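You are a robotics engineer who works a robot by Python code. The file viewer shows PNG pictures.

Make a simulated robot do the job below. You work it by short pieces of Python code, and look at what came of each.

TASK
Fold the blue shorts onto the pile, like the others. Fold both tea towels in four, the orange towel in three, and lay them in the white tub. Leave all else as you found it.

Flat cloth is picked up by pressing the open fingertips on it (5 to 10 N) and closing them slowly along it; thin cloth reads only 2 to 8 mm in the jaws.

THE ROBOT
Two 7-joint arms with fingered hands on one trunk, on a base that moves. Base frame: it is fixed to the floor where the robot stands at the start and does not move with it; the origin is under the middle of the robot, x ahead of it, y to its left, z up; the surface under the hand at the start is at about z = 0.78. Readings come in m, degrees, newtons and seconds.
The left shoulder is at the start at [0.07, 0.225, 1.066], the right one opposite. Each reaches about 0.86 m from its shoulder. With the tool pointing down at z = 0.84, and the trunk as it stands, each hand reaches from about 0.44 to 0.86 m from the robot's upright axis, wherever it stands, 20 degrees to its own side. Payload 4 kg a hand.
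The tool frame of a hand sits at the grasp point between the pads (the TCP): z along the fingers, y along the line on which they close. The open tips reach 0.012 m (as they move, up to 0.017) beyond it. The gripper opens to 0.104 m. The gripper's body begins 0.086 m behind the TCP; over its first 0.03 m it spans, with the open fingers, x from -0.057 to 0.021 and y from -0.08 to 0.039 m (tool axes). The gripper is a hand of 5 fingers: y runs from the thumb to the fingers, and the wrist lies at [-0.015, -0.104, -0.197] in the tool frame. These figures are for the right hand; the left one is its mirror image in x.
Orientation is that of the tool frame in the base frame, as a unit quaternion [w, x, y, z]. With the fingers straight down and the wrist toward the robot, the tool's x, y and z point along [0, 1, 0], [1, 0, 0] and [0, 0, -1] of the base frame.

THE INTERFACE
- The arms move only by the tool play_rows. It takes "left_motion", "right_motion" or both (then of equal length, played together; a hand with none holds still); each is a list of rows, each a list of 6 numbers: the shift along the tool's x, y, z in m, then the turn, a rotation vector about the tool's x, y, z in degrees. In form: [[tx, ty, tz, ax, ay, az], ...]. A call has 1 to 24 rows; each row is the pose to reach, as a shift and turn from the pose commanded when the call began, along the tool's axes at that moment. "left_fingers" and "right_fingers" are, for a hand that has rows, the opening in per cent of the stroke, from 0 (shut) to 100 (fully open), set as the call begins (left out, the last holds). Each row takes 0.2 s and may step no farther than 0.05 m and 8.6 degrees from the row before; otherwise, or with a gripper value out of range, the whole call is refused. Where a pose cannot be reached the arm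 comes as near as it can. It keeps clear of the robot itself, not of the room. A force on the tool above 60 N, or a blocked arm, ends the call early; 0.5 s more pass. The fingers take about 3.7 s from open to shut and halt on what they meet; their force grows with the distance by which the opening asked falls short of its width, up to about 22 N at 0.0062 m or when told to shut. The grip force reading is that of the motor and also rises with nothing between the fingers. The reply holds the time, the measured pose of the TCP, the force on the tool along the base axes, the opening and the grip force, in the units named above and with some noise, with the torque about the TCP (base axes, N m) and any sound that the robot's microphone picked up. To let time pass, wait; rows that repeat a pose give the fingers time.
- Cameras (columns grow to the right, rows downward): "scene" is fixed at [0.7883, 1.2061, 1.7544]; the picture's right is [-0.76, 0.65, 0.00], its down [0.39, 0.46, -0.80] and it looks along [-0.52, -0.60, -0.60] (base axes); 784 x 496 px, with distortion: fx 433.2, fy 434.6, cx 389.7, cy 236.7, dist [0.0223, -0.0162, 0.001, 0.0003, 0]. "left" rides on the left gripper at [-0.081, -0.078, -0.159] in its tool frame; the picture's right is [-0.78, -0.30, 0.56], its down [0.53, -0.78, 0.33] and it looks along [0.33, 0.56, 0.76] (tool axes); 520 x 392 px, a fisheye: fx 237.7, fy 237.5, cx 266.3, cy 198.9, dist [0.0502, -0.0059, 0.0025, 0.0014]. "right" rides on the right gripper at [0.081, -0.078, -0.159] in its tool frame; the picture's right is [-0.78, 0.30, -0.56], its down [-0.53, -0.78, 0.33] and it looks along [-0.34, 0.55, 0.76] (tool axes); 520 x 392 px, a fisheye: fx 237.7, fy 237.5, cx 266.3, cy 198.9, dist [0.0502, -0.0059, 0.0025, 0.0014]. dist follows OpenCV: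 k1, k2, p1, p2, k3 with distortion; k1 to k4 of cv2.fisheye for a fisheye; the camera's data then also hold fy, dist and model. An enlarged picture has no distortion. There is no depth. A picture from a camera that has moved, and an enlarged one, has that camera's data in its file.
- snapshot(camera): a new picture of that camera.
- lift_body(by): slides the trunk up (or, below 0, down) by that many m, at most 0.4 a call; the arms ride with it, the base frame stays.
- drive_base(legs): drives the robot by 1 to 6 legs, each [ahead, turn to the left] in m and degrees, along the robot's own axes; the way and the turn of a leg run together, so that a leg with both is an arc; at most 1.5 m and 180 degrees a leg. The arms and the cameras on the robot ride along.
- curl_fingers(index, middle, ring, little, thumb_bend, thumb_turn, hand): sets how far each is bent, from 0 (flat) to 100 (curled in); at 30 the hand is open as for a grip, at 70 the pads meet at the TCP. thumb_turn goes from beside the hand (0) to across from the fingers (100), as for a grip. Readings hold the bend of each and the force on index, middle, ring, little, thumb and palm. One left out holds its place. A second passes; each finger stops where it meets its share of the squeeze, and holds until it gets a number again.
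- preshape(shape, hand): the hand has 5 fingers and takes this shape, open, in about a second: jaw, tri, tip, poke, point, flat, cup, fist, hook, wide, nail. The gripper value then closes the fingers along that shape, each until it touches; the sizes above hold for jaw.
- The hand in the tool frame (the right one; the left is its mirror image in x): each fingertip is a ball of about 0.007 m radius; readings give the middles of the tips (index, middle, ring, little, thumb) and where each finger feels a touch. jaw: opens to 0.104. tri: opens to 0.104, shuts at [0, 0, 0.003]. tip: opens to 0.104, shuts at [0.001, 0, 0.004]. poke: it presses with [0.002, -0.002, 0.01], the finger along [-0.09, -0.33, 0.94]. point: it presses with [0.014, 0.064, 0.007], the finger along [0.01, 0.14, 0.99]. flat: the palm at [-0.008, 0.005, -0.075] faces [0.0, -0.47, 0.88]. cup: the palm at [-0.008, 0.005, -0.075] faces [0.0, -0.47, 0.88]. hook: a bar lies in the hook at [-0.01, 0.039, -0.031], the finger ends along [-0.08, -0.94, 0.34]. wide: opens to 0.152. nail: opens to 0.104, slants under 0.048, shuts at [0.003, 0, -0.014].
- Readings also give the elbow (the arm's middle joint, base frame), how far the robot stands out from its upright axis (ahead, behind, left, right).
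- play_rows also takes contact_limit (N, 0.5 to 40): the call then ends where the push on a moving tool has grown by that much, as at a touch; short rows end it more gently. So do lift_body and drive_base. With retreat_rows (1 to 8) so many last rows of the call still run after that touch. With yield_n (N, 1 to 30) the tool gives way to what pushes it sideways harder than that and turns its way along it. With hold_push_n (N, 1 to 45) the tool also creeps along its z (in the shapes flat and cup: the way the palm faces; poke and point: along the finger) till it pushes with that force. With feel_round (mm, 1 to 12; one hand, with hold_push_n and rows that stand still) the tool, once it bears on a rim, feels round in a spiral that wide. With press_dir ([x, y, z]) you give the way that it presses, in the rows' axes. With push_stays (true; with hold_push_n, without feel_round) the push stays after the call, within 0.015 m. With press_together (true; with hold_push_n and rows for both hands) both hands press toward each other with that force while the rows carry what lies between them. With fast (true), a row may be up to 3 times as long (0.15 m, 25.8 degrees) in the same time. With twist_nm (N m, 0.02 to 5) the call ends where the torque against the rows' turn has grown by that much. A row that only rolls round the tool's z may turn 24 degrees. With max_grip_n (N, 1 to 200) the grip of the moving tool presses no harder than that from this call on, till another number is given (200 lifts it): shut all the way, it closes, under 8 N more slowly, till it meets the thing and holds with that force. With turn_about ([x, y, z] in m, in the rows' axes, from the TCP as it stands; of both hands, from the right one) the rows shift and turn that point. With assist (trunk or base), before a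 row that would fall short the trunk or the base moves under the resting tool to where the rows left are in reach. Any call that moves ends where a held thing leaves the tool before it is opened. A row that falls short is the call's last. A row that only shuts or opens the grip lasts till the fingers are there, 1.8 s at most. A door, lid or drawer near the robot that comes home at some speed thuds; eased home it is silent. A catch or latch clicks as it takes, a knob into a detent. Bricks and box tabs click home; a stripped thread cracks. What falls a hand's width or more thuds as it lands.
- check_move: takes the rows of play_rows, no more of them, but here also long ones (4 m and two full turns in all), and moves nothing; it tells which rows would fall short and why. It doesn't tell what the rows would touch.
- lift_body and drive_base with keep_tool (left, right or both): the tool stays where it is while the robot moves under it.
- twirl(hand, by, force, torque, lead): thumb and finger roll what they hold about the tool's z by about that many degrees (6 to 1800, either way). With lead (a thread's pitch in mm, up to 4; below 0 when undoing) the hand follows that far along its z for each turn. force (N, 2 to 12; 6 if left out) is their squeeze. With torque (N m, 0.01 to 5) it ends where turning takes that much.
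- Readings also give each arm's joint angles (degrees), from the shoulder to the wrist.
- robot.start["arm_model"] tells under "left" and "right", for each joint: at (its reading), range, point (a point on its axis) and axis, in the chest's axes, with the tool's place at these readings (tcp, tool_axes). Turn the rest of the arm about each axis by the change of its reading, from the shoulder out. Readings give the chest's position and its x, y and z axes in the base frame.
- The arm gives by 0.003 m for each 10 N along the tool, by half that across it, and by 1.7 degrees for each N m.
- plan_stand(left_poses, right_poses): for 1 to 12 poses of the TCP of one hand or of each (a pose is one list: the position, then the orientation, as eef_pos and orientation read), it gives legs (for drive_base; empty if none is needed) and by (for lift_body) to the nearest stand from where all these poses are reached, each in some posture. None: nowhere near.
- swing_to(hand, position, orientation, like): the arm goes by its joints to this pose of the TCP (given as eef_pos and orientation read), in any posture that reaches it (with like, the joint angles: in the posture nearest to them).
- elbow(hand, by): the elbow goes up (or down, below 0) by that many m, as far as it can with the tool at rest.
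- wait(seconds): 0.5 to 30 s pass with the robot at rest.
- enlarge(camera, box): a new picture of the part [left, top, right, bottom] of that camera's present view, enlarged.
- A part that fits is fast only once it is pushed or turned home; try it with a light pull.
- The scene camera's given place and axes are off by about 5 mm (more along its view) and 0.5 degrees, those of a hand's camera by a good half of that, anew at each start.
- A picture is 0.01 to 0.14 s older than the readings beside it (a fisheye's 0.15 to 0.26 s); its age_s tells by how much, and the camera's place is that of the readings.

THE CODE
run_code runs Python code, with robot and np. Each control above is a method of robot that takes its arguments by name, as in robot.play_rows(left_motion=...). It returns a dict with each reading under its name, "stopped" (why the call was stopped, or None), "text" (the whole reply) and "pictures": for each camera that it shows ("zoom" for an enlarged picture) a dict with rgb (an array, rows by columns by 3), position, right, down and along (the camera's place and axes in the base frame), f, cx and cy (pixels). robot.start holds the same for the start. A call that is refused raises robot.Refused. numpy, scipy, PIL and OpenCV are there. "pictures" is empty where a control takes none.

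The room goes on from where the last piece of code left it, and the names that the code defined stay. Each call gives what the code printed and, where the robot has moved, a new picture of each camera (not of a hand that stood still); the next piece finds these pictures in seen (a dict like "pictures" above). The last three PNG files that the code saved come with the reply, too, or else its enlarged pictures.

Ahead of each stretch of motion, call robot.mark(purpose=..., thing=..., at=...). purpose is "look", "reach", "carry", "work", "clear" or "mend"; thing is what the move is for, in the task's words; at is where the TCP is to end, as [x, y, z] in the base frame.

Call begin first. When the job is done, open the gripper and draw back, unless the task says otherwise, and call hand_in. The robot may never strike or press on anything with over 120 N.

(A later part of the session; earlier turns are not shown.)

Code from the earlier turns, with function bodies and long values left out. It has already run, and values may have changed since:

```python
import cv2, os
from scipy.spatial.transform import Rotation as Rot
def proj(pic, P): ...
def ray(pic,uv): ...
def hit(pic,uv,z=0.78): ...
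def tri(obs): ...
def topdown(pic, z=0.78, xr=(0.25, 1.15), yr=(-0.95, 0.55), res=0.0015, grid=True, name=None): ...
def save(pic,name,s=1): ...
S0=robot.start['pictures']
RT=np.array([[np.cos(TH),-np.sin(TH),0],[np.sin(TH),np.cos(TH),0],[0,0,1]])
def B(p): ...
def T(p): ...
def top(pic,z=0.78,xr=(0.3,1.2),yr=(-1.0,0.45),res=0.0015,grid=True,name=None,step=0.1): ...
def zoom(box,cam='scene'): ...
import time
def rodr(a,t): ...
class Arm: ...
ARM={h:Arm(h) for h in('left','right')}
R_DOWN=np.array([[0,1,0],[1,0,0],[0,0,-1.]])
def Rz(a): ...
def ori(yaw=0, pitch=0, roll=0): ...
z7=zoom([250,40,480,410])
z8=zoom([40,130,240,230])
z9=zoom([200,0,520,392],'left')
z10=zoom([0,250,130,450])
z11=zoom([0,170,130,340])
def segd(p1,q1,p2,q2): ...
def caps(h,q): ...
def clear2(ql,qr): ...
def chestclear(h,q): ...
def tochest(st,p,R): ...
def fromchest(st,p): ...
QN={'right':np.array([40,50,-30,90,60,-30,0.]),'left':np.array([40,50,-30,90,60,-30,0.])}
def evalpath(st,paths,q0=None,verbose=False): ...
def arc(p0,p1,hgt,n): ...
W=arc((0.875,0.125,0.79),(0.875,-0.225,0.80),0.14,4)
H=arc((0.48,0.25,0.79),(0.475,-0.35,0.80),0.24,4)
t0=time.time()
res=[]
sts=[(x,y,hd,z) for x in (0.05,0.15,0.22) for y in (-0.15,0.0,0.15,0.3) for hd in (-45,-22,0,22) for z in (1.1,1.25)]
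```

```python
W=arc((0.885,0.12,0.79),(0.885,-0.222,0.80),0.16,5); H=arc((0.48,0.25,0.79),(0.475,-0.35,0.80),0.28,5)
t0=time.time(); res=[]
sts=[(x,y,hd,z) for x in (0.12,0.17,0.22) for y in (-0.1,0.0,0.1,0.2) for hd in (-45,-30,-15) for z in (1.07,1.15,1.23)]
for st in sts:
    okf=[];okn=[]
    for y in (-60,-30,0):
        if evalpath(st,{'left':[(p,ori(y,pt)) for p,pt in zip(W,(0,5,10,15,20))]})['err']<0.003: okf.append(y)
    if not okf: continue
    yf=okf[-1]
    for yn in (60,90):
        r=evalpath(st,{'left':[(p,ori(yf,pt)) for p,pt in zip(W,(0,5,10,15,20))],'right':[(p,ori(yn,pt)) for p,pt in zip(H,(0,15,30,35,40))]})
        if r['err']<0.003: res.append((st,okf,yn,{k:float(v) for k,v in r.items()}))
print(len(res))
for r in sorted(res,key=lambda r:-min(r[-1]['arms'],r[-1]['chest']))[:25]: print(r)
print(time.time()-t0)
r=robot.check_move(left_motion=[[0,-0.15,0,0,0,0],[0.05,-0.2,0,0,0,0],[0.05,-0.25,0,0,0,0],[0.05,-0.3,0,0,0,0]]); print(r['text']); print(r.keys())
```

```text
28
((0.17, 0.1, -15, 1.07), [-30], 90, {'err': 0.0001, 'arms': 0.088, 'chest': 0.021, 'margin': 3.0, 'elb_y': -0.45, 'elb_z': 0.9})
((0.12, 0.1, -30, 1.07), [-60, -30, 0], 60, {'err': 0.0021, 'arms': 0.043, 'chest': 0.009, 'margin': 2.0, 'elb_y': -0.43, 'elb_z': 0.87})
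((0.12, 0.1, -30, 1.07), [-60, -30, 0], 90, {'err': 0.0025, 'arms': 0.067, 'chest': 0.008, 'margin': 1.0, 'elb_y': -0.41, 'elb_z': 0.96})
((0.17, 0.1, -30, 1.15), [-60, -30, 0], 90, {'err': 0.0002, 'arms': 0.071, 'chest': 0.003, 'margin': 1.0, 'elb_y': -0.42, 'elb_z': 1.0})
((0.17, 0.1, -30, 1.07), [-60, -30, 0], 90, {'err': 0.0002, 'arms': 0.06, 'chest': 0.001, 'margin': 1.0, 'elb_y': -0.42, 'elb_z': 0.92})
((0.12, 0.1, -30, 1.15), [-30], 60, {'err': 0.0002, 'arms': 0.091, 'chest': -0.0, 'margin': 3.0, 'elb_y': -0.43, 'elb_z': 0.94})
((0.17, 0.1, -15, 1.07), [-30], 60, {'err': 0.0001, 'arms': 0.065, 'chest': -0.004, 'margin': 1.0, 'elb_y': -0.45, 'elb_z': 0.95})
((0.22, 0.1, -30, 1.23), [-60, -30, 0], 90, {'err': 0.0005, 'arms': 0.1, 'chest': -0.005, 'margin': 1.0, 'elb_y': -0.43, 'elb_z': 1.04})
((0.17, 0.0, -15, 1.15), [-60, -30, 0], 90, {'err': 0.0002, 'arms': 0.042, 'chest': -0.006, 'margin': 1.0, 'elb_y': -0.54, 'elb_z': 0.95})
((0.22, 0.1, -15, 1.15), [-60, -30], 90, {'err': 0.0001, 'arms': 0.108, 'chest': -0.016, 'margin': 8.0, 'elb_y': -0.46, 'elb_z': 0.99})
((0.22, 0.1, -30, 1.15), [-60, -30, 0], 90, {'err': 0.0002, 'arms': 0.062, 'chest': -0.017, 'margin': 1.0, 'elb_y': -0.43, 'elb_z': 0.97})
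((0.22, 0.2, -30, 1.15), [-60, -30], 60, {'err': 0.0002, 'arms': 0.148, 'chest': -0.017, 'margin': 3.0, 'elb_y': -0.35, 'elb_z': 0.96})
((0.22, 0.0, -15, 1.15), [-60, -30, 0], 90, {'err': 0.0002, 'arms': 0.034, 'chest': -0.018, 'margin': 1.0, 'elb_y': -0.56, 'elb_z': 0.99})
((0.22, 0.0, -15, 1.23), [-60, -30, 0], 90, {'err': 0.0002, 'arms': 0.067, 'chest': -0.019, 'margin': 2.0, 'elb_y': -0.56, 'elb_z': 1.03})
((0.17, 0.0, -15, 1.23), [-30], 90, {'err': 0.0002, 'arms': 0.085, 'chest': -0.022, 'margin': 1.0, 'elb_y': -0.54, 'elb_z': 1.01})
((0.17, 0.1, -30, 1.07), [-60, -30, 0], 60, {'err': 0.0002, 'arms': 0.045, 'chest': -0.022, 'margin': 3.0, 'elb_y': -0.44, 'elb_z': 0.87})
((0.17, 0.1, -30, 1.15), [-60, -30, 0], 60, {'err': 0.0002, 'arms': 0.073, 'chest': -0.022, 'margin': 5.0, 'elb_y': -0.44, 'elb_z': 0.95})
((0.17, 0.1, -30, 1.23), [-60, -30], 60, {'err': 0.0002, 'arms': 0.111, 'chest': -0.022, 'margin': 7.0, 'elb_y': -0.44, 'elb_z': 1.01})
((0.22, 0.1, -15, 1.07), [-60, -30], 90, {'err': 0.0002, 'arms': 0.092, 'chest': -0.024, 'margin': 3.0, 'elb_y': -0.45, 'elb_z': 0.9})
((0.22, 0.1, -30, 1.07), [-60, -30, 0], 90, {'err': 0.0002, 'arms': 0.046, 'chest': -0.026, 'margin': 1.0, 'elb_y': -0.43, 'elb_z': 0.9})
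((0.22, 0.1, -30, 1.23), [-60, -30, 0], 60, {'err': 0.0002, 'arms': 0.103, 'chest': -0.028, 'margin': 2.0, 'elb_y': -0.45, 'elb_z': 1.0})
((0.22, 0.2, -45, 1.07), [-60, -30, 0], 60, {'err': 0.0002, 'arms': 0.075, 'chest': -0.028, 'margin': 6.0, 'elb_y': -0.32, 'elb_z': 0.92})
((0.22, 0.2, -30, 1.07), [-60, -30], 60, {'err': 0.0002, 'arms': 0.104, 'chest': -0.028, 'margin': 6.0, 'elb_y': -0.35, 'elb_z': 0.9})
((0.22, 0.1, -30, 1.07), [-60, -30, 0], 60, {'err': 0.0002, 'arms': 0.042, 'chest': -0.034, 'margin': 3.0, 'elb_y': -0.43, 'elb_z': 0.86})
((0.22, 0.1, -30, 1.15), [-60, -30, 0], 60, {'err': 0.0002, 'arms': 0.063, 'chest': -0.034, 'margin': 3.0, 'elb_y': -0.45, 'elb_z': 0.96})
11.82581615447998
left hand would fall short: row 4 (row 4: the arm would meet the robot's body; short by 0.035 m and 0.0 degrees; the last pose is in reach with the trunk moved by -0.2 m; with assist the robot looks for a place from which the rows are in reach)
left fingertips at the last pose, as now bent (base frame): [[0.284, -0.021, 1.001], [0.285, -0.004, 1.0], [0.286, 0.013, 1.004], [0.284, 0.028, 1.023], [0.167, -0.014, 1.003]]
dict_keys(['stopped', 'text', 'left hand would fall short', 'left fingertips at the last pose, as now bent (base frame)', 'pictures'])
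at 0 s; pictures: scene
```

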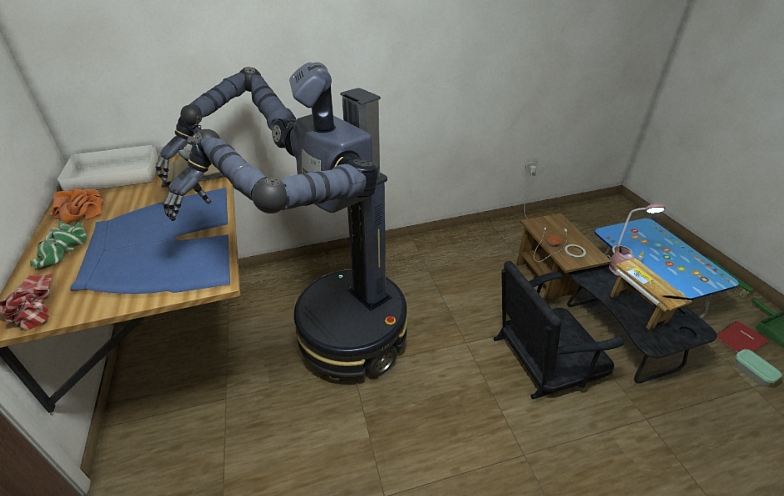

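```python
from scipy.spatial.transform import Slerp
from scipy.interpolate import PchipInterpolator, CubicSpline
LAST=dict(robot.start); CMD={}
def q2R(q): return Rot.from_quat([q[1],q[2],q[3],q[0]]).as_matrix()
def R2q(R):
    q=Rot.from_matrix(R).as_quat(); return [float(q[3]),float(q[0]),float(q[1]),float(q[2])]
def meas(h): return T(LAST[h+'_eef_pos']), RT.T@q2R(LAST[h+'_orientation'])
def cur(h): return CMD.get(h) or meas(h)
def stand():
    c=T(LAST['chest position']); ax=T(np.array(LAST['chest axes'][0])); return (c[0],c[1],np.degrees(np.arctan2(ax[1],ax[0])),c[2])
def torows(h,poses,start=None):
    p0,R0=start or cur(h)
    return [[float(v) for v in np.r_[R0.T@(np.array(p)-p0),np.degrees(Rot.from_matrix(R0.T@R).as_rotvec())]] for p,R in poses]
def ang(R1,R2): return np.degrees(Rot.from_matrix(R1.T@R2).magnitude())
def ypr(R):
    e=Rot.from_matrix(R@R_DOWN.T).as_euler('ZYX',degrees=True); return np.array([e[0],-e[1],e[2]]).round(1)
def show(r=None):
    r=r or LAST
    if r.get('stopped'): print('STOPPED:',r['stopped'])
    for k in r:
        if 'short' in k or 'sound' in k or 'note' in k: print(k,':',r[k])
    for h in('left','right'):
        p,R=meas(h)
        print(h,'p',p.round(4),'ypr',ypr(R),'F',T(LAST[h+'_wrist_force']).round(1),'w',LAST[h+'_grip_width'],'gf',LAST[h+'_finger_force'],'ff',LAST[h+'_finger forces'],'q',np.round(LAST[h+'_joint angles']).astype(int).tolist(),'elb',T(LAST[h+'_elbow']).round(2))
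    print('stand',np.round(stand(),3),'t',LAST['clock'])
def upd(r):
    for k,v in r.items():
        if k not in('pictures',): LAST[k]=v
    for k in list(LAST):
        if k not in r and ('short' in k or 'sound' in k): del LAST[k]
    return r
def spline(keys,step=0.04,astep=7.5,nmin=1,smooth=True):
    # keys: {hand:[(p,R),...]} same count; starts from the present pose. returns dense poses per hand
    K={h:[cur(h)]+[(np.array(p,float),R) for p,R in ks] for h,ks in keys.items()}
    m=len(next(iter(K.values())))
    d=[max(max(np.linalg.norm(K[h][i+1][0]-K[h][i][0])/step,ang(K[h][i+1][1],K[h][i][1])/astep) for h in K)+1e-3 for i in range(m-1)]
    s=np.r_[0,np.cumsum(d)]; ss=np.linspace(0,s[-1],400); D={}
    for h in K:
        P=np.array([k[0] for k in K[h]])
        pos=PchipInterpolator(s,P)(ss) if (smooth and m>2) else np.stack([np.interp(ss,s,P[:,j]) for j in range(3)],1)
        D[h]=(pos,Slerp(s,Rot.from_matrix([k[1] for k in K[h]]))(np.clip(ss,0,s[-1])))
    inc=np.max([np.maximum(np.linalg.norm(np.diff(D[h][0],axis=0),axis=1)/step,np.degrees((D[h][1][:-1].inv()*D[h][1][1:]).magnitude())/astep) for h in K],axis=0)+1e-9
    c=np.r_[0,np.cumsum(inc)]; n=max(nmin,int(np.ceil(c[-1]-1e-3)))
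    idx=np.clip(np.searchsorted(c,np.linspace(0,c[-1],n+1)[1:]-1e-9),0,399)
    return {h:[(D[h][0][i],D[h][1][int(i)].as_matrix()) for i in idx] for h in K}
def play(dense,fingers=None,quiet=False,**kw):
    n=len(next(iter(dense.values()))); nch=int(np.ceil(n/24)); cuts=np.linspace(0,n,nch+1).round().astype(int)
    for a,b in zip(cuts[:-1],cuts[1:]):
        args={h+'_motion':torows(h,dense[h][a:b]) for h in dense}
        if fingers and a==0: args.update({h+'_fingers':float(v) for h,v in fingers.items()})
        r=upd(robot.play_rows(**args,**kw))
        bad=r['stopped'] or any('short' in k for k in r)
        for h in dense:
            CMD[h]=dense[h][b-1]
            if bad or 'hold_push_n' in kw or 'yield_n' in kw: CMD.pop(h)
        if bad: break
    if not quiet or bad: show(r)
    return r
def go(keys,fingers=None,step=0.04,astep=7.5,nmin=1,smooth=True,**kw):
    return play(spline(keys,step,astep,nmin,smooth),fingers,**kw)
def check(keys,st=None):
    now=stand(); args={}
    for h,ks in keys.items():
        if st is not None:
            out=[]
            for p,R in ks:
                pc,Rc=tochest(st,p,R); out.append((fromchest(now,pc),Rz(now[2])@Rc))
            ks=out
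        args[h+'_motion']=torows(h,ks)
    r=robot.check_move(**args)
    for k in r:
        if k not in('stopped','text','pictures') and 'fingertips' not in k: print(k,':',r[k])
    return r
def mark(purpose,thing,p): robot.mark(purpose=purpose,thing=thing,at=[float(v) for v in B(p)])
def drive(legs,**kw):
    r=upd(robot.drive_base(legs=[[float(a),float(b)] for a,b in legs],**kw)); CMD.clear(); show(r); return r
def lift(by,**kw):
    r=upd(robot.lift_body(by=float(by),**kw)); CMD.clear(); show(r); return r
show()
def foldA(yf=-30,yn=90,n=9):
    W=arc((0.885,0.12,0.79),(0.885,-0.222,0.80),0.16,n); H=arc((0.48,0.25,0.79),(0.475,-0.35,0.80),0.28,n)
    L=[(p,ori(yf,pt)) for p,pt in zip(W,np.linspace(0,20,n))]; Rr=[(p,ori(yn,pt)) for p,pt in zip(H,np.interp(np.linspace(0,1,n),[0,.5,1],[0,30,40]))]
    up=np.array([0,0,0.12])
    return {'left':[(L[0][0]+up,L[0][1])]+L,'right':[(Rr[0][0]+up,Rr[0][1])]+Rr}
for st in [(0.17,0.07,-22,1.066),(0.17,0.07,-22,1.14),(0.14,0.07,-28,1.066),(0.2,0.08,-25,1.18)]:
    print(st); check(foldA(),st)
```

```text
left p [0.5127 0.1351 1.0033] ypr [21.6 -0.2 -0.1] F [0. 0. 0.] w 0.1037 gf 0.0 ff [0.0, 0.1, 0.0, 0.0, 0.0, 0.1] q [103, 8, -81, 94, 67, -96, 82] elb [0.27 0.38 1.14]
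right p [ 0.57   -0.2177  0.9494] ypr [22.  -0.1  0.1] F [0. 0. 0.] w 0.1037 gf 0.1 ff [0.1, 0.0, 0.0, 0.0, 0.0, 0.0] q [17, 114, -16, 121, 92, -47, 31] elb [ 0.25 -0.47  1.19]
stand [ 0.    -0.    22.     1.066] t 0.0
(0.17, 0.07, -22, 1.066)
right hand would fall short : row 1, 2, 3, 4, 5, 7, 8, 9, 10 (row 1: joint 4 at its end (1 is at the shoulder); short by 0.466 m and 71.0 degrees; another posture of the arm reaches the last pose; with assist the robot looks for a place from which the rows are in reach)
(0.17, 0.07, -22, 1.14)
right hand would fall short : row 1, 2, 3, 4, 5, 6, 7, 8, 9, 10 (row 1: joint 4 at its end (1 is at the shoulder); short by 0.496 m and 74.0 degrees; another posture of the arm reaches the last pose; with assist the robot looks for a place from which the rows are in reach)
(0.14, 0.07, -28, 1.066)
right hand would fall short : row 1, 2, 3 (row 1: the arm would meet the robot's body; short by 0.021 m and 3.0 degrees; another posture of the arm reaches the last pose; with assist the robot looks for a place from which the rows are in reach)
(0.2, 0.08, -25, 1.18)
right hand would fall short : row 1, 2, 3, 4, 5, 6, 7, 8, 9, 10 (row 1: joint 4 at its end (1 is at the shoulder); short by 0.542 m and 83.0 degrees; another posture of the arm reaches the last pose; with assist the robot looks for a place from which the rows are in reach)
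at 0 s; pictures: scene
```

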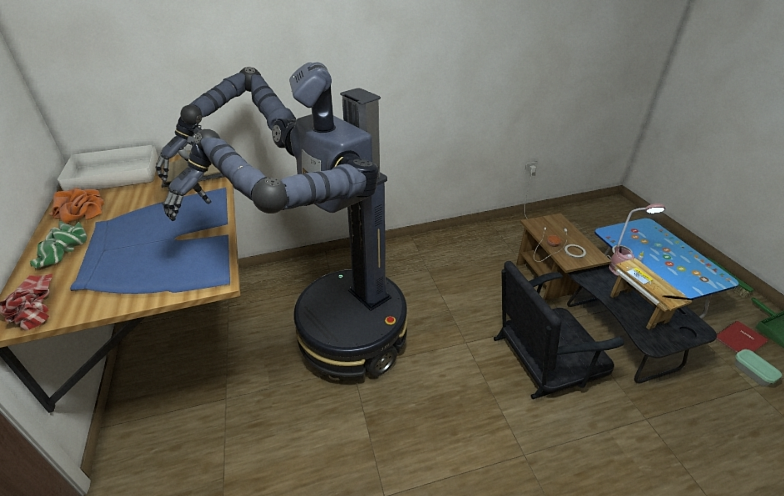

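```python
def withpre(K,st,pl,pr):
    f=lambda p,y:(fromchest(st,np.array(p)),Rz(st[2])@ori(y))
    return {'left':[f(*pl)]+K['left'],'right':[f(*pr)]+K['right']}
for st in [(0.17,0.07,-22,1.066),(0.17,0.07,-22,1.14),(0.14,0.07,-28,1.066),(0.14,0.06,-22,1.1),(0.2,0.08,-25,1.18)]:
    for pr in [((0.6,-0.2,-0.15),45),((0.5,-0.1,-0.1),80)]:
        print(st,pr); check(withpre(foldA(),st,((0.62,0.2,-0.1),0),pr),st)
```

```text
(0.17, 0.07, -22, 1.066) ((0.6, -0.2, -0.15), 45)
every row is in reach : 
(0.17, 0.07, -22, 1.066) ((0.5, -0.1, -0.1), 80)
every row is in reach : 
(0.17, 0.07, -22, 1.14) ((0.6, -0.2, -0.15), 45)
every row is in reach : 
(0.17, 0.07, -22, 1.14) ((0.5, -0.1, -0.1), 80)
every row is in reach : 
(0.14, 0.07, -28, 1.066) ((0.6, -0.2, -0.15), 45)
right hand would fall short : row 2, 3, 4 (row 2: the arm would meet the robot's body; short by 0.022 m and 2.0 degrees; another posture of the arm reaches the last pose; with assist the robot looks for a place from which the rows are in reach)
(0.14, 0.07, -28, 1.066) ((0.5, -0.1, -0.1), 80)
right hand would fall short : row 2, 3, 4 (row 2: the arm would meet the robot's body; short by 0.023 m and 2.0 degrees; another posture of the arm reaches the last pose; with assist the robot looks for a place from which the rows are in reach)
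(0.14, 0.06, -22, 1.1) ((0.6, -0.2, -0.15), 45)
every row is in reach : 
(0.14, 0.06, -22, 1.1) ((0.5, -0.1, -0.1), 80)
every row is in reach : 
(0.2, 0.08, -25, 1.18) ((0.6, -0.2, -0.15), 45)
every row is in reach : 
(0.2, 0.08, -25, 1.18) ((0.5, -0.1, -0.1), 80)
every row is in reach :
at 0 s; pictures: scene
```

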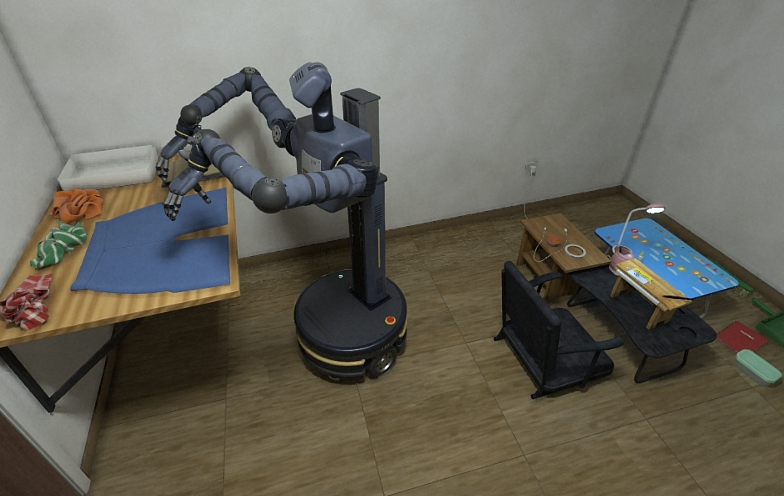

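```python
st=(0.17,0.07,-22,1.066)
pc,_=tochest(stand(),*meas('left'))
mark('reach','blue shorts',fromchest(st,pc))
drive([[0.184,0],[0,-44]])
```

```text
left p [ 0.6345 -0.1875  1.003 ] ypr [-22.   -0.2  -0.1] F [-0.2 -1.1  0.4] w 0.1037 gf 0.0 ff [0.0, 0.0, 0.1, 0.0, 0.0, 0.0] q [103, 8, -81, 94, 66, -96, 82] elb [0.63 0.16 1.14]
right p [ 0.4314 -0.4821  0.9492] ypr [-21.7  -0.1   0. ] F [-0.5  0.2  0.1] w 0.1037 gf 0.0 ff [0.0, 0.0, 0.0, 0.0, 0.1, 0.0] q [17, 114, -16, 121, 92, -47, 31] elb [ 0.02 -0.44  1.19]
stand [  0.17    0.069 -21.695   1.066] t 3.6
at 4 s; pictures: scene, right, left
```

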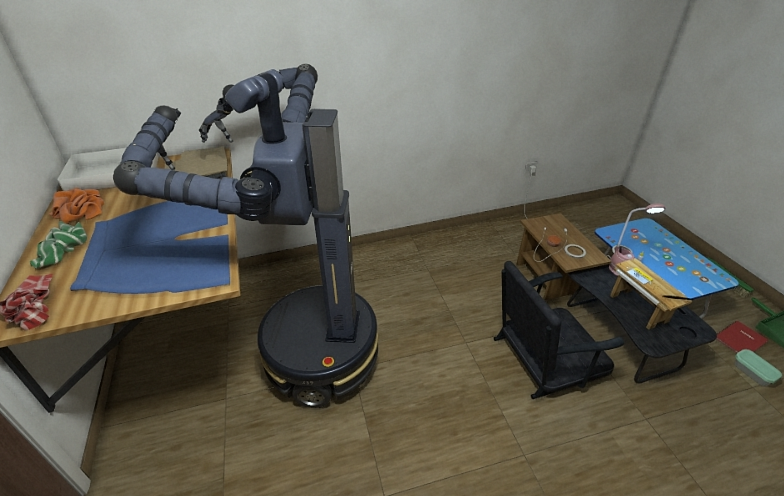

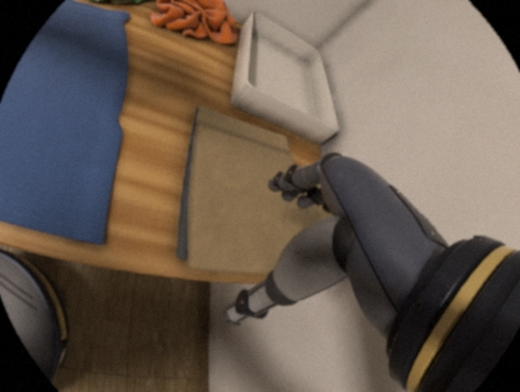

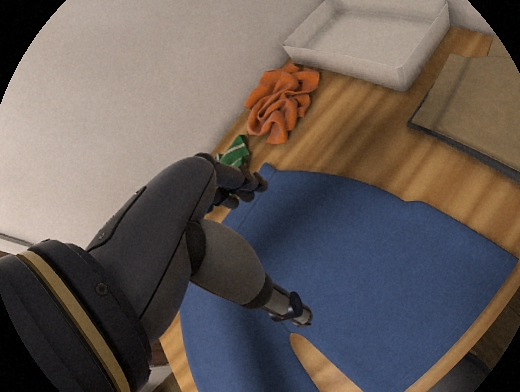

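```python
P1=dict(seen)
zs=zoom([150,140,240,195]); save(zs,'a.png')
zl=zoom([400,30,520,200],'left'); 
zr=zoom([170,100,340,290],'right'); save(np.hstack([zl['rgb'],zr['rgb']]),'b.png')
save(np.hstack([top(z,z=0.81,xr=(0.38,0.78),yr=(-0.8,-0.38),res=0.001,step=0.05) for z in (zs,zl,zr)]),'c.png')
```

```text
at 4 s; pictures: a.png, b.png, c.png
```

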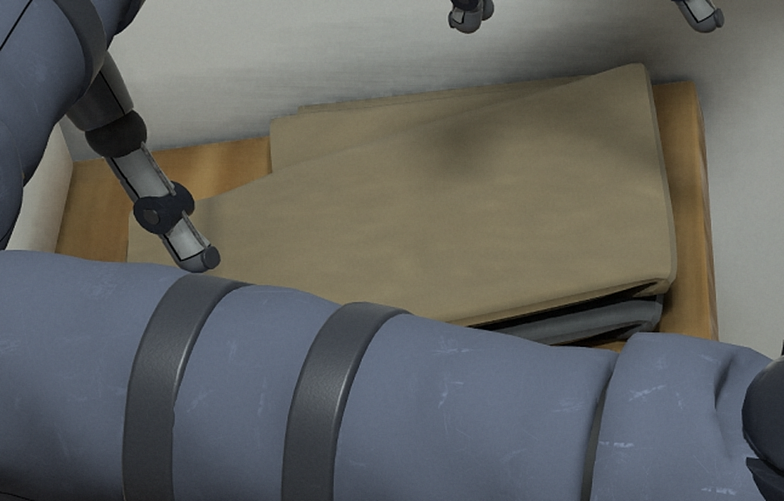

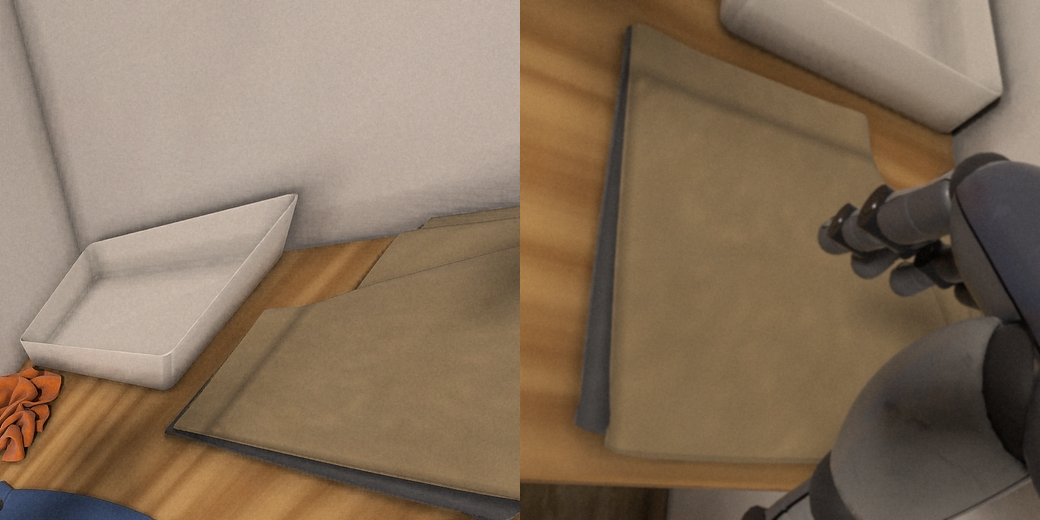

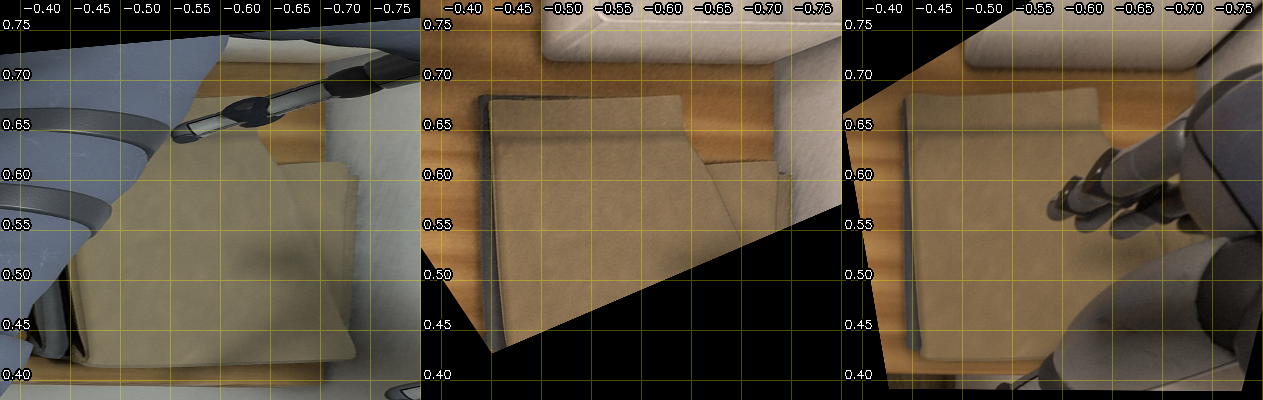

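```python
pL=np.array([0.882,0.122,0.822]); RL=ori(5)
pR=np.array([0.468,0.230,0.822]); RR=ori(90)
up=np.array([0,0,1.])
keys={'left':[((0.80,0.02,0.97),ori(-10)),(pL+0.06*up,RL),(pL,RL)],
      'right':[((0.58,-0.18,0.95),ori(45)),(pR+0.06*up+np.array([0.01,-0.03,0]),RR),(pR,RR)]}
D=spline(keys,step=0.045,astep=8); print(len(D['left']))
r=check({h:D[h][::2]+[D[h][-1]] for h in D})
if 'every row is in reach' in r:
    mark('reach','blue shorts',pR)
    play(D,fingers={'left':45,'right':45})
    print(LAST['left_fingertips'],LAST['right_fingertips'])
```

```text
19
every row is in reach : 
left p [0.8814 0.1223 0.8215] ypr [ 4.8 -0.2 -0. ] F [ 2.4 -1.5 -0.4] w 0.0462 gf 0.0 ff [0.0, 0.1, 0.1, 0.0, 0.0, 0.0] q [82, 50, -87, 91, 50, -74, 73] elb [0.62 0.39 1.04]
right p [0.4679 0.2303 0.8223] ypr [90.1  0.  -0.1] F [-0.4  0.   0.4] w 0.0462 gf 0.0 ff [0.1, 0.0, 0.0, 0.1, 0.0, 0.0] q [78, -15, -91, 100, 77, -57, 3] elb [ 0.48 -0.18  1.  ]
stand [  0.17    0.069 -21.659   1.068] t 10.1
[[-0.0061, 0.0303, 0.0042], [0.0104, 0.0308, 0.0041], [0.0268, 0.0307, 0.0002], [0.0427, 0.0324, -0.0119], [0.0003, -0.0303, 0.0028]] [[0.0063, 0.0293, 0.0045], [-0.0112, 0.0308, 0.0043], [-0.0271, 0.0302, 0.0], [-0.0428, 0.0326, -0.0119], [0.0001, -0.0309, 0.0028]]
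at 10 s; pictures: scene, right, left
```

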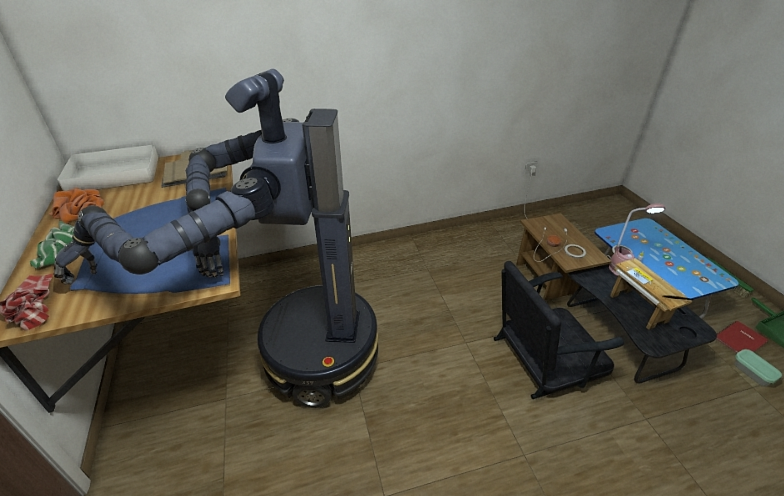

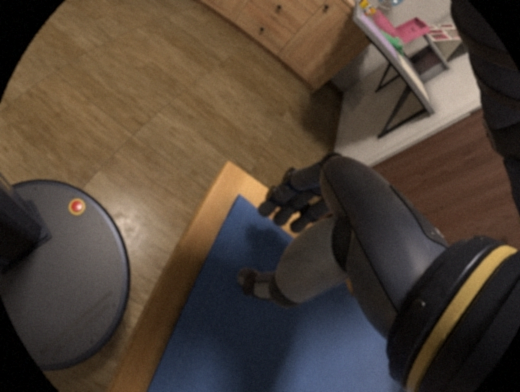

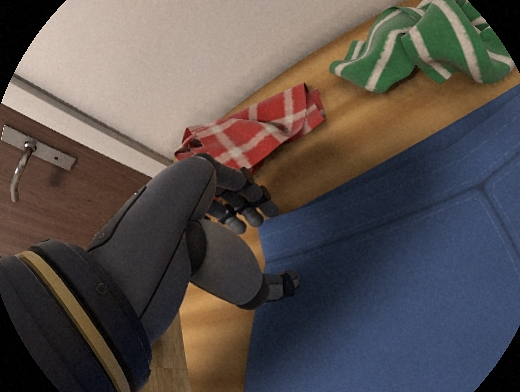

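```python
def tips(h,pose=None):
    p,R=pose or meas(h); return np.array(LAST[h+'_fingertips'])@R.T+p
def dots(pic,pts,col=(255,0,0),im=None,r=3):
    im=pic['rgb'].copy() if im is None else im
    for uv in proj(pic,B(np.array(pts))): cv2.circle(im,tuple(int(round(v)) for v in uv),r,col,-1)
    return im
ims=[]
for h in('left','right'):
    z=zoom([190,150,350,320],h); t=tips(h); g=t.copy(); g[:,2]=0.785
    ims.append(dots(z,g,(255,255,0),dots(z,t))); print(h,t)
save(np.hstack(ims),'a.png')
save(zoom([40,220,240,320]),'b.png')
```

```text
left [[0.9121 0.1187 0.8172]
 [0.9112 0.1352 0.8173]
 [0.9097 0.1515 0.8212]
 [0.9102 0.1675 0.8333]
 [0.8511 0.1201 0.8188]]
right [[0.4615 0.2596 0.8178]
 [0.479  0.2612 0.818 ]
 [0.4949 0.2606 0.8224]
 [0.5106 0.263  0.8343]
 [0.4678 0.1994 0.8195]]
at 10 s; pictures: a.png, b.png
```

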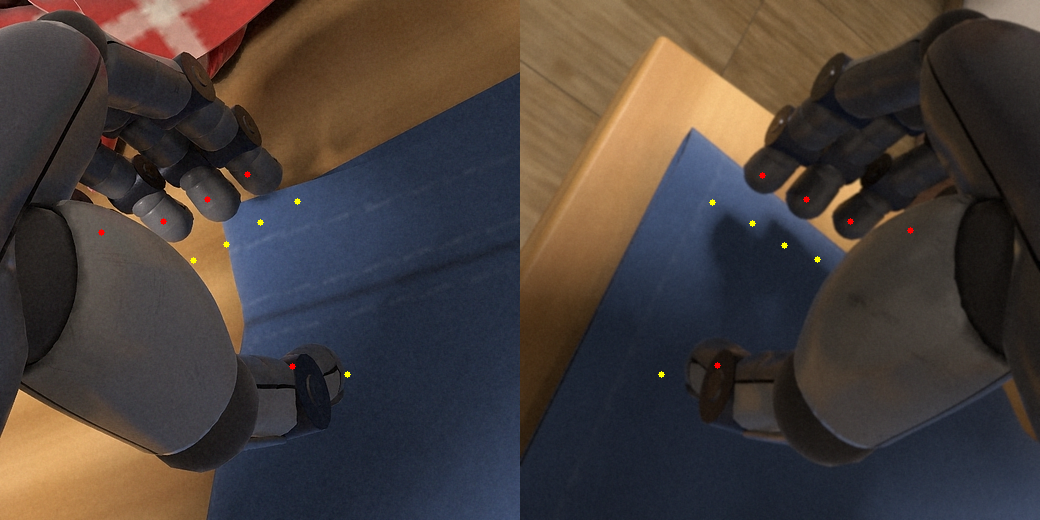

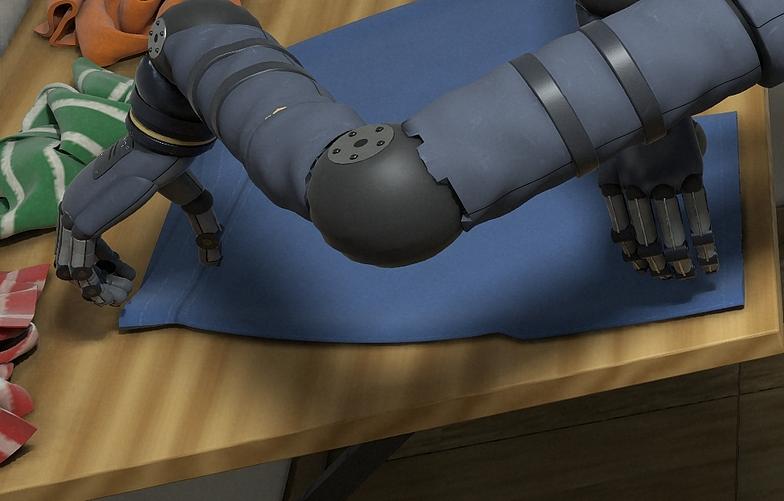

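```python
def still(hs,n): return {h:[cur(h)]*n for h in hs}
def pinch(hs,shift=None,force=7,n=9,pre=3):
    play(still(hs,pre),hold_push_n=force)
    D={}
    for h in hs:
        p,R=cur(h); s=(shift or {}).get(h,0.0)
        d=R[:,1].copy(); d[2]=0; d/=np.linalg.norm(d)
        D[h]=[(p+d*s*min(1,(i+1)/(n-2)),R) for i in range(n)]
    return play(D,fingers={h:0 for h in hs},hold_push_n=force)
mark('work','blue shorts',(0.468,0.215,0.795))
go({'left':[((0.879,0.119,0.803),ori(5,1.5))],'right':[((0.468,0.233,0.803),ori(90,1.5))]},step=0.01,quiet=True)
r=pinch(('left','right'),{'left':-0.014,'right':-0.016})
print(r['text'])
```

```text
left p [0.8788 0.1192 0.7944] ypr [ 4.8  1.5 -0.3] F [2.5 0.3 1.6] w 0.0462 gf 0.0 ff [0.1, 0.0, 0.0, 0.0, 0.0, 0.0] q [80, 50, -90, 92, 46, -71, 77] elb [0.61 0.39 1.03]
right p [0.4682 0.2335 0.7963] ypr [90.1  1.4  0.1] F [-0.2 -0.5  1.1] w 0.0462 gf 0.0 ff [0.0, 0.0, 0.0, 0.1, 0.1, 0.0] q [74, -14, -93, 99, 74, -55, 1] elb [ 0.47 -0.19  0.98]
stand [  0.17    0.069 -21.659   1.066] t 11.8
left p [0.8649 0.1168 0.794 ] ypr [ 4.8  1.8 -0.3] F [1.6 0.3 7. ] w 0.0 gf 22.4 ff [0.0, 0.0, 0.1, 0.0, 0.0, 0.0] q [80, 51, -90, 95, 45, -73, 79] elb [0.61 0.4  1.03]
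right p [0.4677 0.2173 0.7929] ypr [90.   1.4  0. ] F [ 0.4 -1.2  4.9] w 0.0 gf 22.4 ff [0.0, 0.0, 0.1, 0.1, 0.0, 0.0] q [74, -11, -93, 101, 74, -55, 1] elb [ 0.47 -0.2   0.98]
stand [  0.169   0.068 -21.663   1.066] t 14.1
clock: 14.1
left_eef_pos: [0.8457, -0.2157, 0.794]
left_orientation: [0.014, 0.805, 0.593, 0.007]
left_wrist_force: [1.6, -0.3, 7.0]
left_mean force: [2.98, -0.9, 7.35]
left_moment: [0.31, 0.58, -0.01]
left_grip_width: 0.0
left_finger_force: 22.4
left_shape: jaw
left_bend: [71.0, 71.0, 72.0, 72.0, 63.0, 100.0]
left_finger forces: [0.0, 0.0, 0.1, 0.0, 0.0, 0.0]
left_fingertips: [[-0.0062, -0.0001, 0.0033], [0.0106, 0.0038, 0.0039], [0.0281, -0.0007, -0.0003], [0.0427, 0.0021, -0.012], [0.0004, -0.0187, 0.0031]]
left_joint angles: [79.8, 50.9, -89.5, 95.1, 44.8, -72.7, 79.4]
left_elbow: [0.717, 0.139, 1.027]
right_eef_pos: [0.5151, 0.0263, 0.7929]
right_orientation: [0.002, 0.191, 0.982, 0.012]
right_wrist_force: [-0.1, -1.2, 4.9]
right_mean force: [-0.26, 0.54, 5.94]
right_moment: [-0.14, 0.08, -0.09]
right_grip_width: 0.0
right_finger_force: 22.4
right_shape: jaw
right_bend: [71.0, 71.0, 72.0, 72.0, 67.0, 100.0]
right_finger forces: [0.0, 0.0, 0.1, 0.1, 0.0, 0.0]
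right_fingertips: [[0.0071, 0.003, 0.0038], [-0.0107, 0.0017, 0.0032], [-0.0279, 0.001, 0.0001], [-0.0433, 0.0017, -0.0121], [-0.0005, -0.0098, 0.0023]]
right_joint angles: [73.8, -11.2, -93.1, 101.1, 74.0, -54.7, 0.8]
right_elbow: [0.3581, -0.362, 0.976]
left joints allow a turn about the tool's z of: [140.0, -120.0]
right joints allow a turn about the tool's z of: [50.0, -40.0]
trunk travel left (down, up): [-0.561, 0.379]
robot x, y, heading: [0.1816, 0.001, -43.7]
stands out: [0.67, 0.27, 0.54, 0.31]
chest position: [0.1823, 0.0002, 1.066]
chest axes: [[0.7234, -0.6904, 0.0008], [0.6904, 0.7234, 0.0006], [-0.001, 0.0001, 1.0]]
at 14 s; pictures: scene, right, left
```

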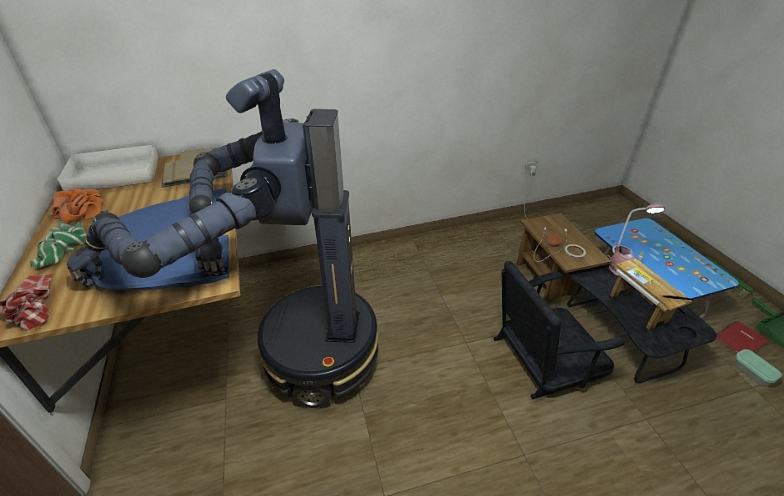

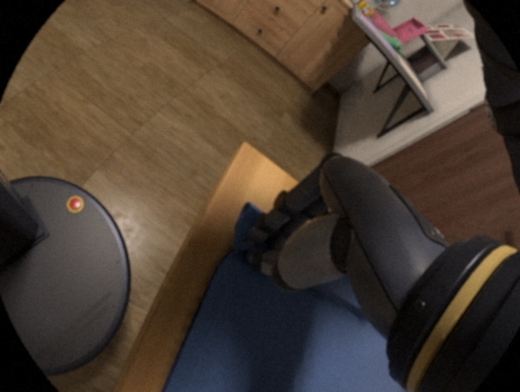

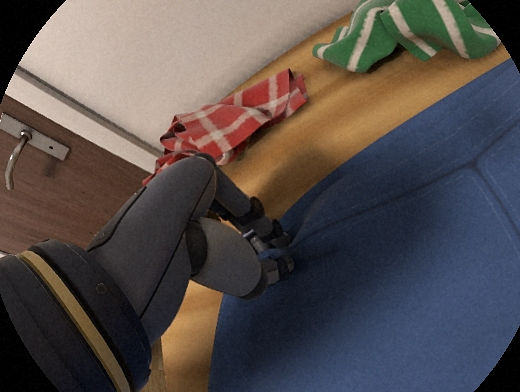

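```python
def grips(box=[200,180,330,310],name='a.png'):
    save(np.hstack([zoom(box,h)['rgb'] for h in('left','right')]),name)
grips()
save(zoom([40,220,240,320]),'b.png')
```

```text
at 15 s; pictures: a.png, b.png
```

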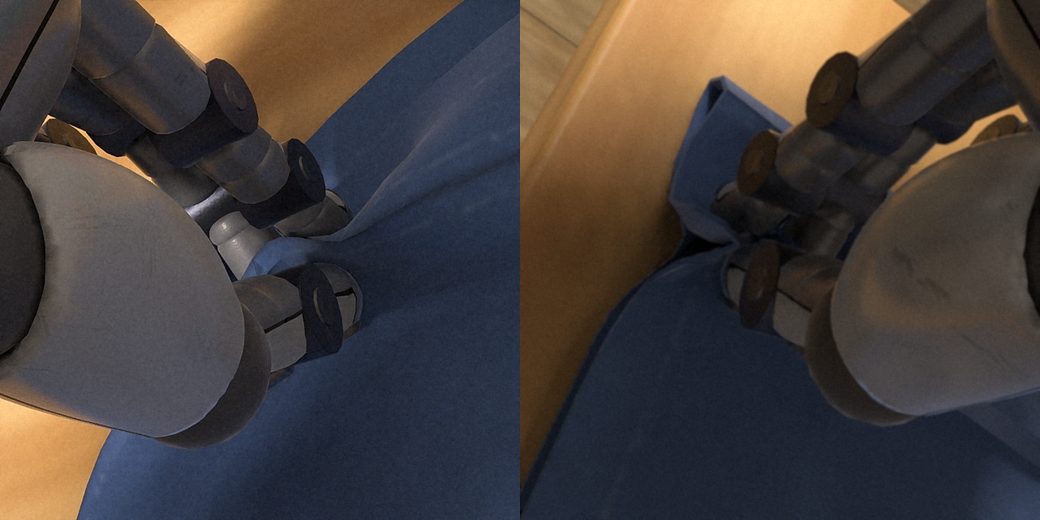

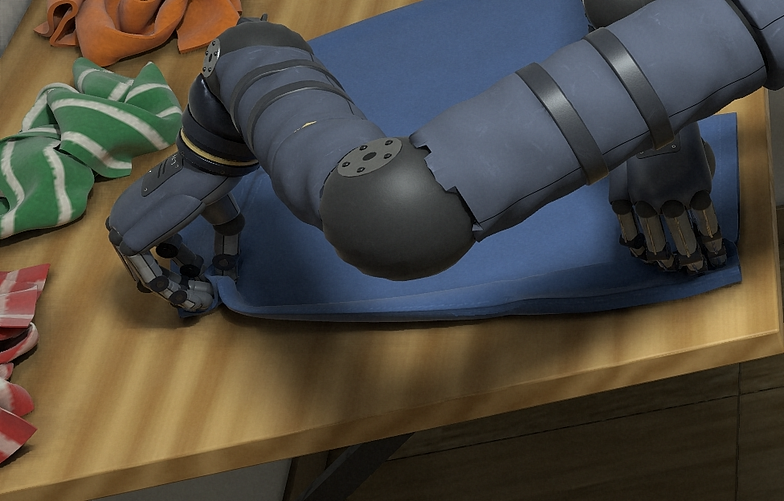

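```python
def arcpose(a):
    t=a/180; c=np.cos(np.radians(a)); s=np.sin(np.radians(a))
    pl=np.array([0.865-0.002*t,-0.049+0.166*c if c>0 else -0.049+0.163*c,0.794+0.15*s+0.016*t])
    pr=np.array([0.468-0.004*t,-0.049+0.266*c if c>0 else -0.049+0.257*c,0.793+0.24*s+0.018*t])
    return (pl,ori(5-22*t,1.5+14*t)),(pr,ori(90,np.interp(t,[0,.5,1],[1.5,28,35])))
A=[arcpose(a) for a in np.linspace(0,180,13)[1:]]
r=check({'left':[a[0] for a in A],'right':[a[1] for a in A]})
if 'every row is in reach' in r:
    mark('work','blue shorts',A[-1][1][0])
    go({'left':[a[0] for a in A[:5]],'right':[a[1] for a in A[:5]]},step=0.028)
    save(zoom([0,120,260,330]),'b.png')
```

```text
every row is in reach : 
left p [ 0.8648 -0.0065  0.9407] ypr [-4.   7.   0.1] F [ 2.1 -1.4 -1.4] w 0.0 gf 22.5 ff [0.0, 0.0, 0.0, 0.0, 0.0, 0.1] q [92, 35, -83, 89, 50, -83, 71] elb [0.64 0.31 1.08]
right p [0.4662 0.0189 1.03  ] ypr [90.  23.6 -0.3] F [ 0.8 -0.6  0. ] w 0.0 gf 21.8 ff [0.0, 0.0, 0.1, 0.1, 0.1, 0.1] q [81, 30, -60, 122, 117, -58, -20] elb [ 0.37 -0.41  1.03]
stand [  0.17    0.069 -21.663   1.071] t 17.7
at 18 s; pictures: scene, right, left, b.png
```

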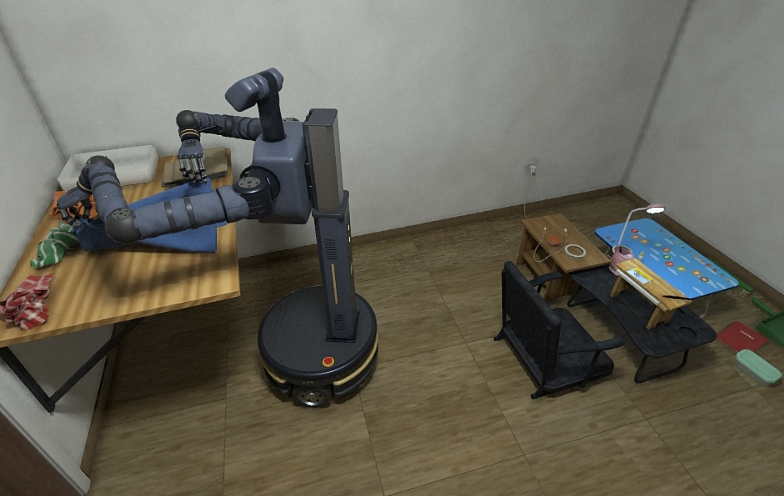

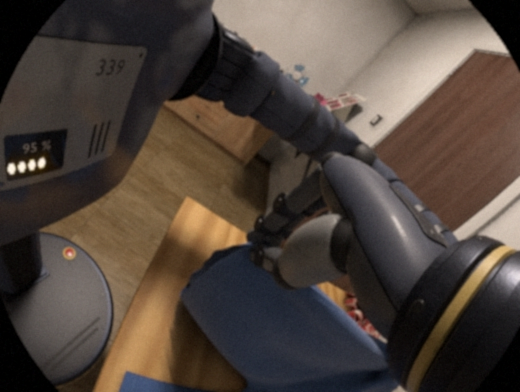

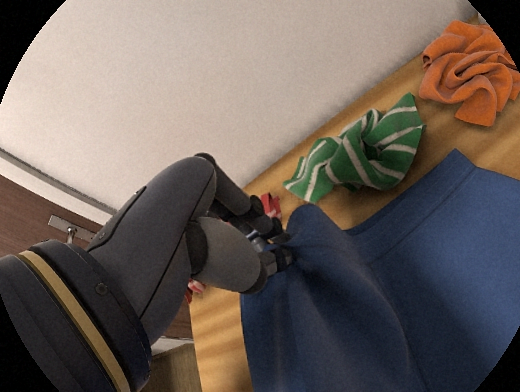

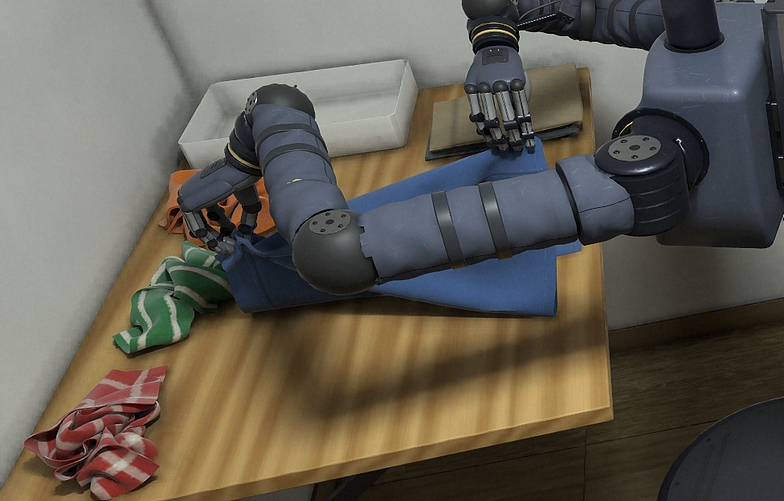

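```python
go({'left':[a[0] for a in A[5:11]],'right':[a[1] for a in A[5:11]]},step=0.028)
save(zoom([40,150,260,300]),'b.png')
def wide(h): return zoom([100,30,430,360],h)
wl,wr=wide('left'),wide('right')
save(np.hstack([wl['rgb'],wr['rgb']]),'a.png')
```

```text
left p [ 0.8643 -0.2066  0.8415] ypr [-14.6  13.8   0.3] F [ 0.4 -3.3 -1.2] w 0.0 gf 22.5 ff [0.0, 0.0, 0.1, 0.1, 0.0, 0.0] q [84, 5, -90, 58, 37, -65, 74] elb [0.63 0.14 1.03]
right p [ 0.4646 -0.2983  0.8688] ypr [90.1 34.3 -0.1] F [2.6 0.8 0.9] w 0.0 gf 21.5 ff [0.1, 0.1, 0.0, 0.0, 0.0, 0.0] q [44, 60, -43, 92, 140, -92, -86] elb [ 0.17 -0.47  0.96]
stand [  0.17    0.068 -21.663   1.071] t 22.4
at 23 s; pictures: scene, right, left, b.png, a.png
```

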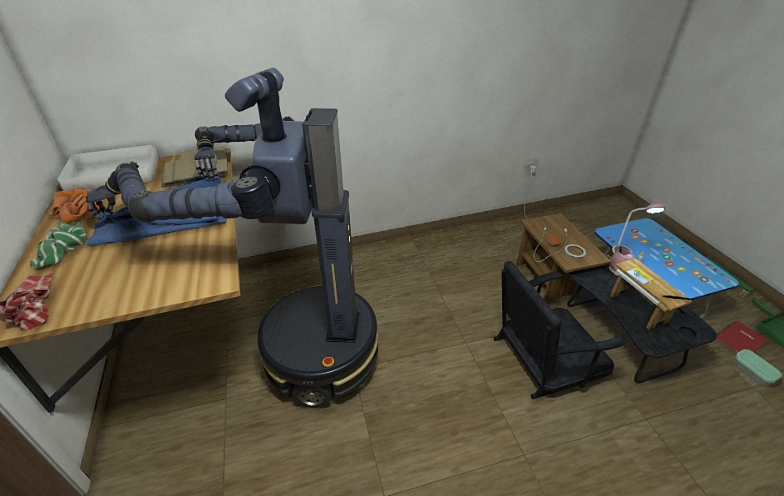

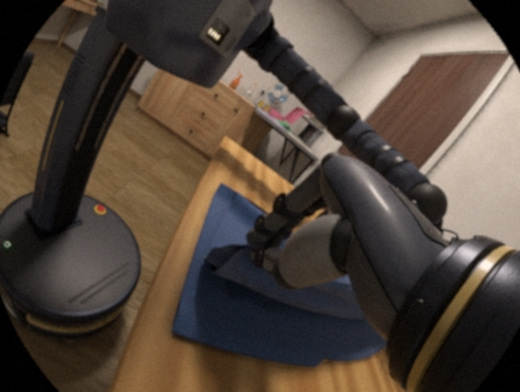

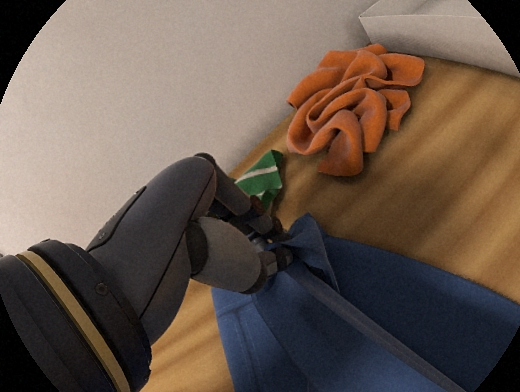

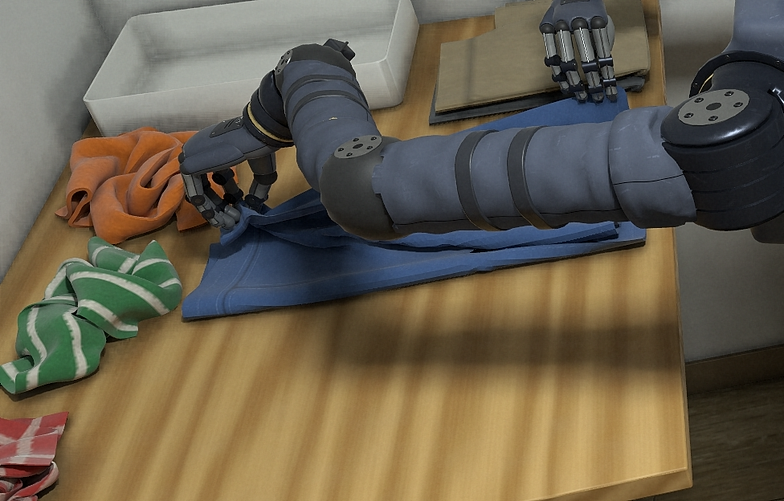

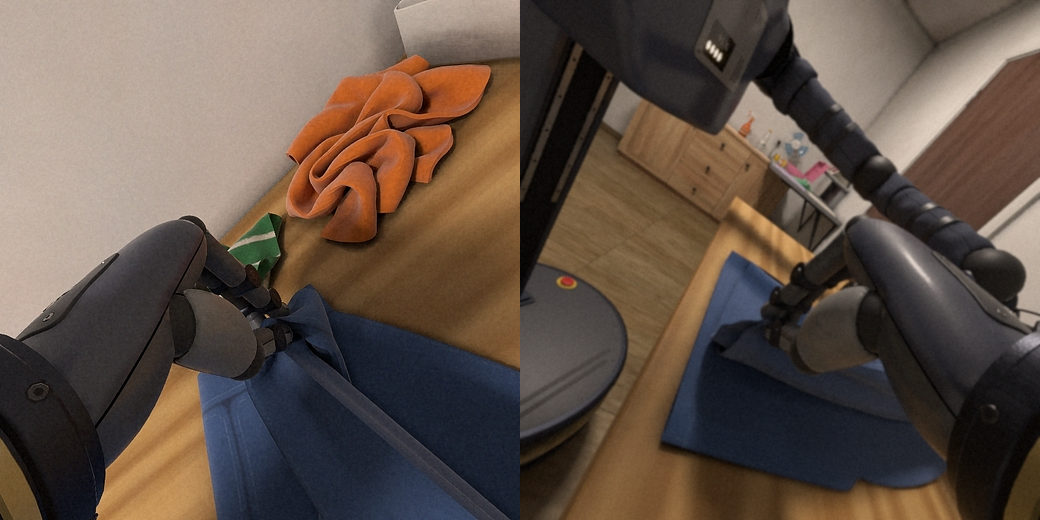

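```python
zs=zoom([60,170,250,270])
save(np.hstack([top(z,z=0.79,xr=(0.38,1.0),yr=(-0.45,0.05),res=0.001,step=0.05) for z in (zs,wr)]),'a.png')
save(zs,'b.png')
save(np.hstack([zoom([200,190,400,390],'left')['rgb'],zoom([160,170,380,390],'right')['rgb']]),'c.png')
```

```text
at 23 s; pictures: a.png, b.png, c.png
```

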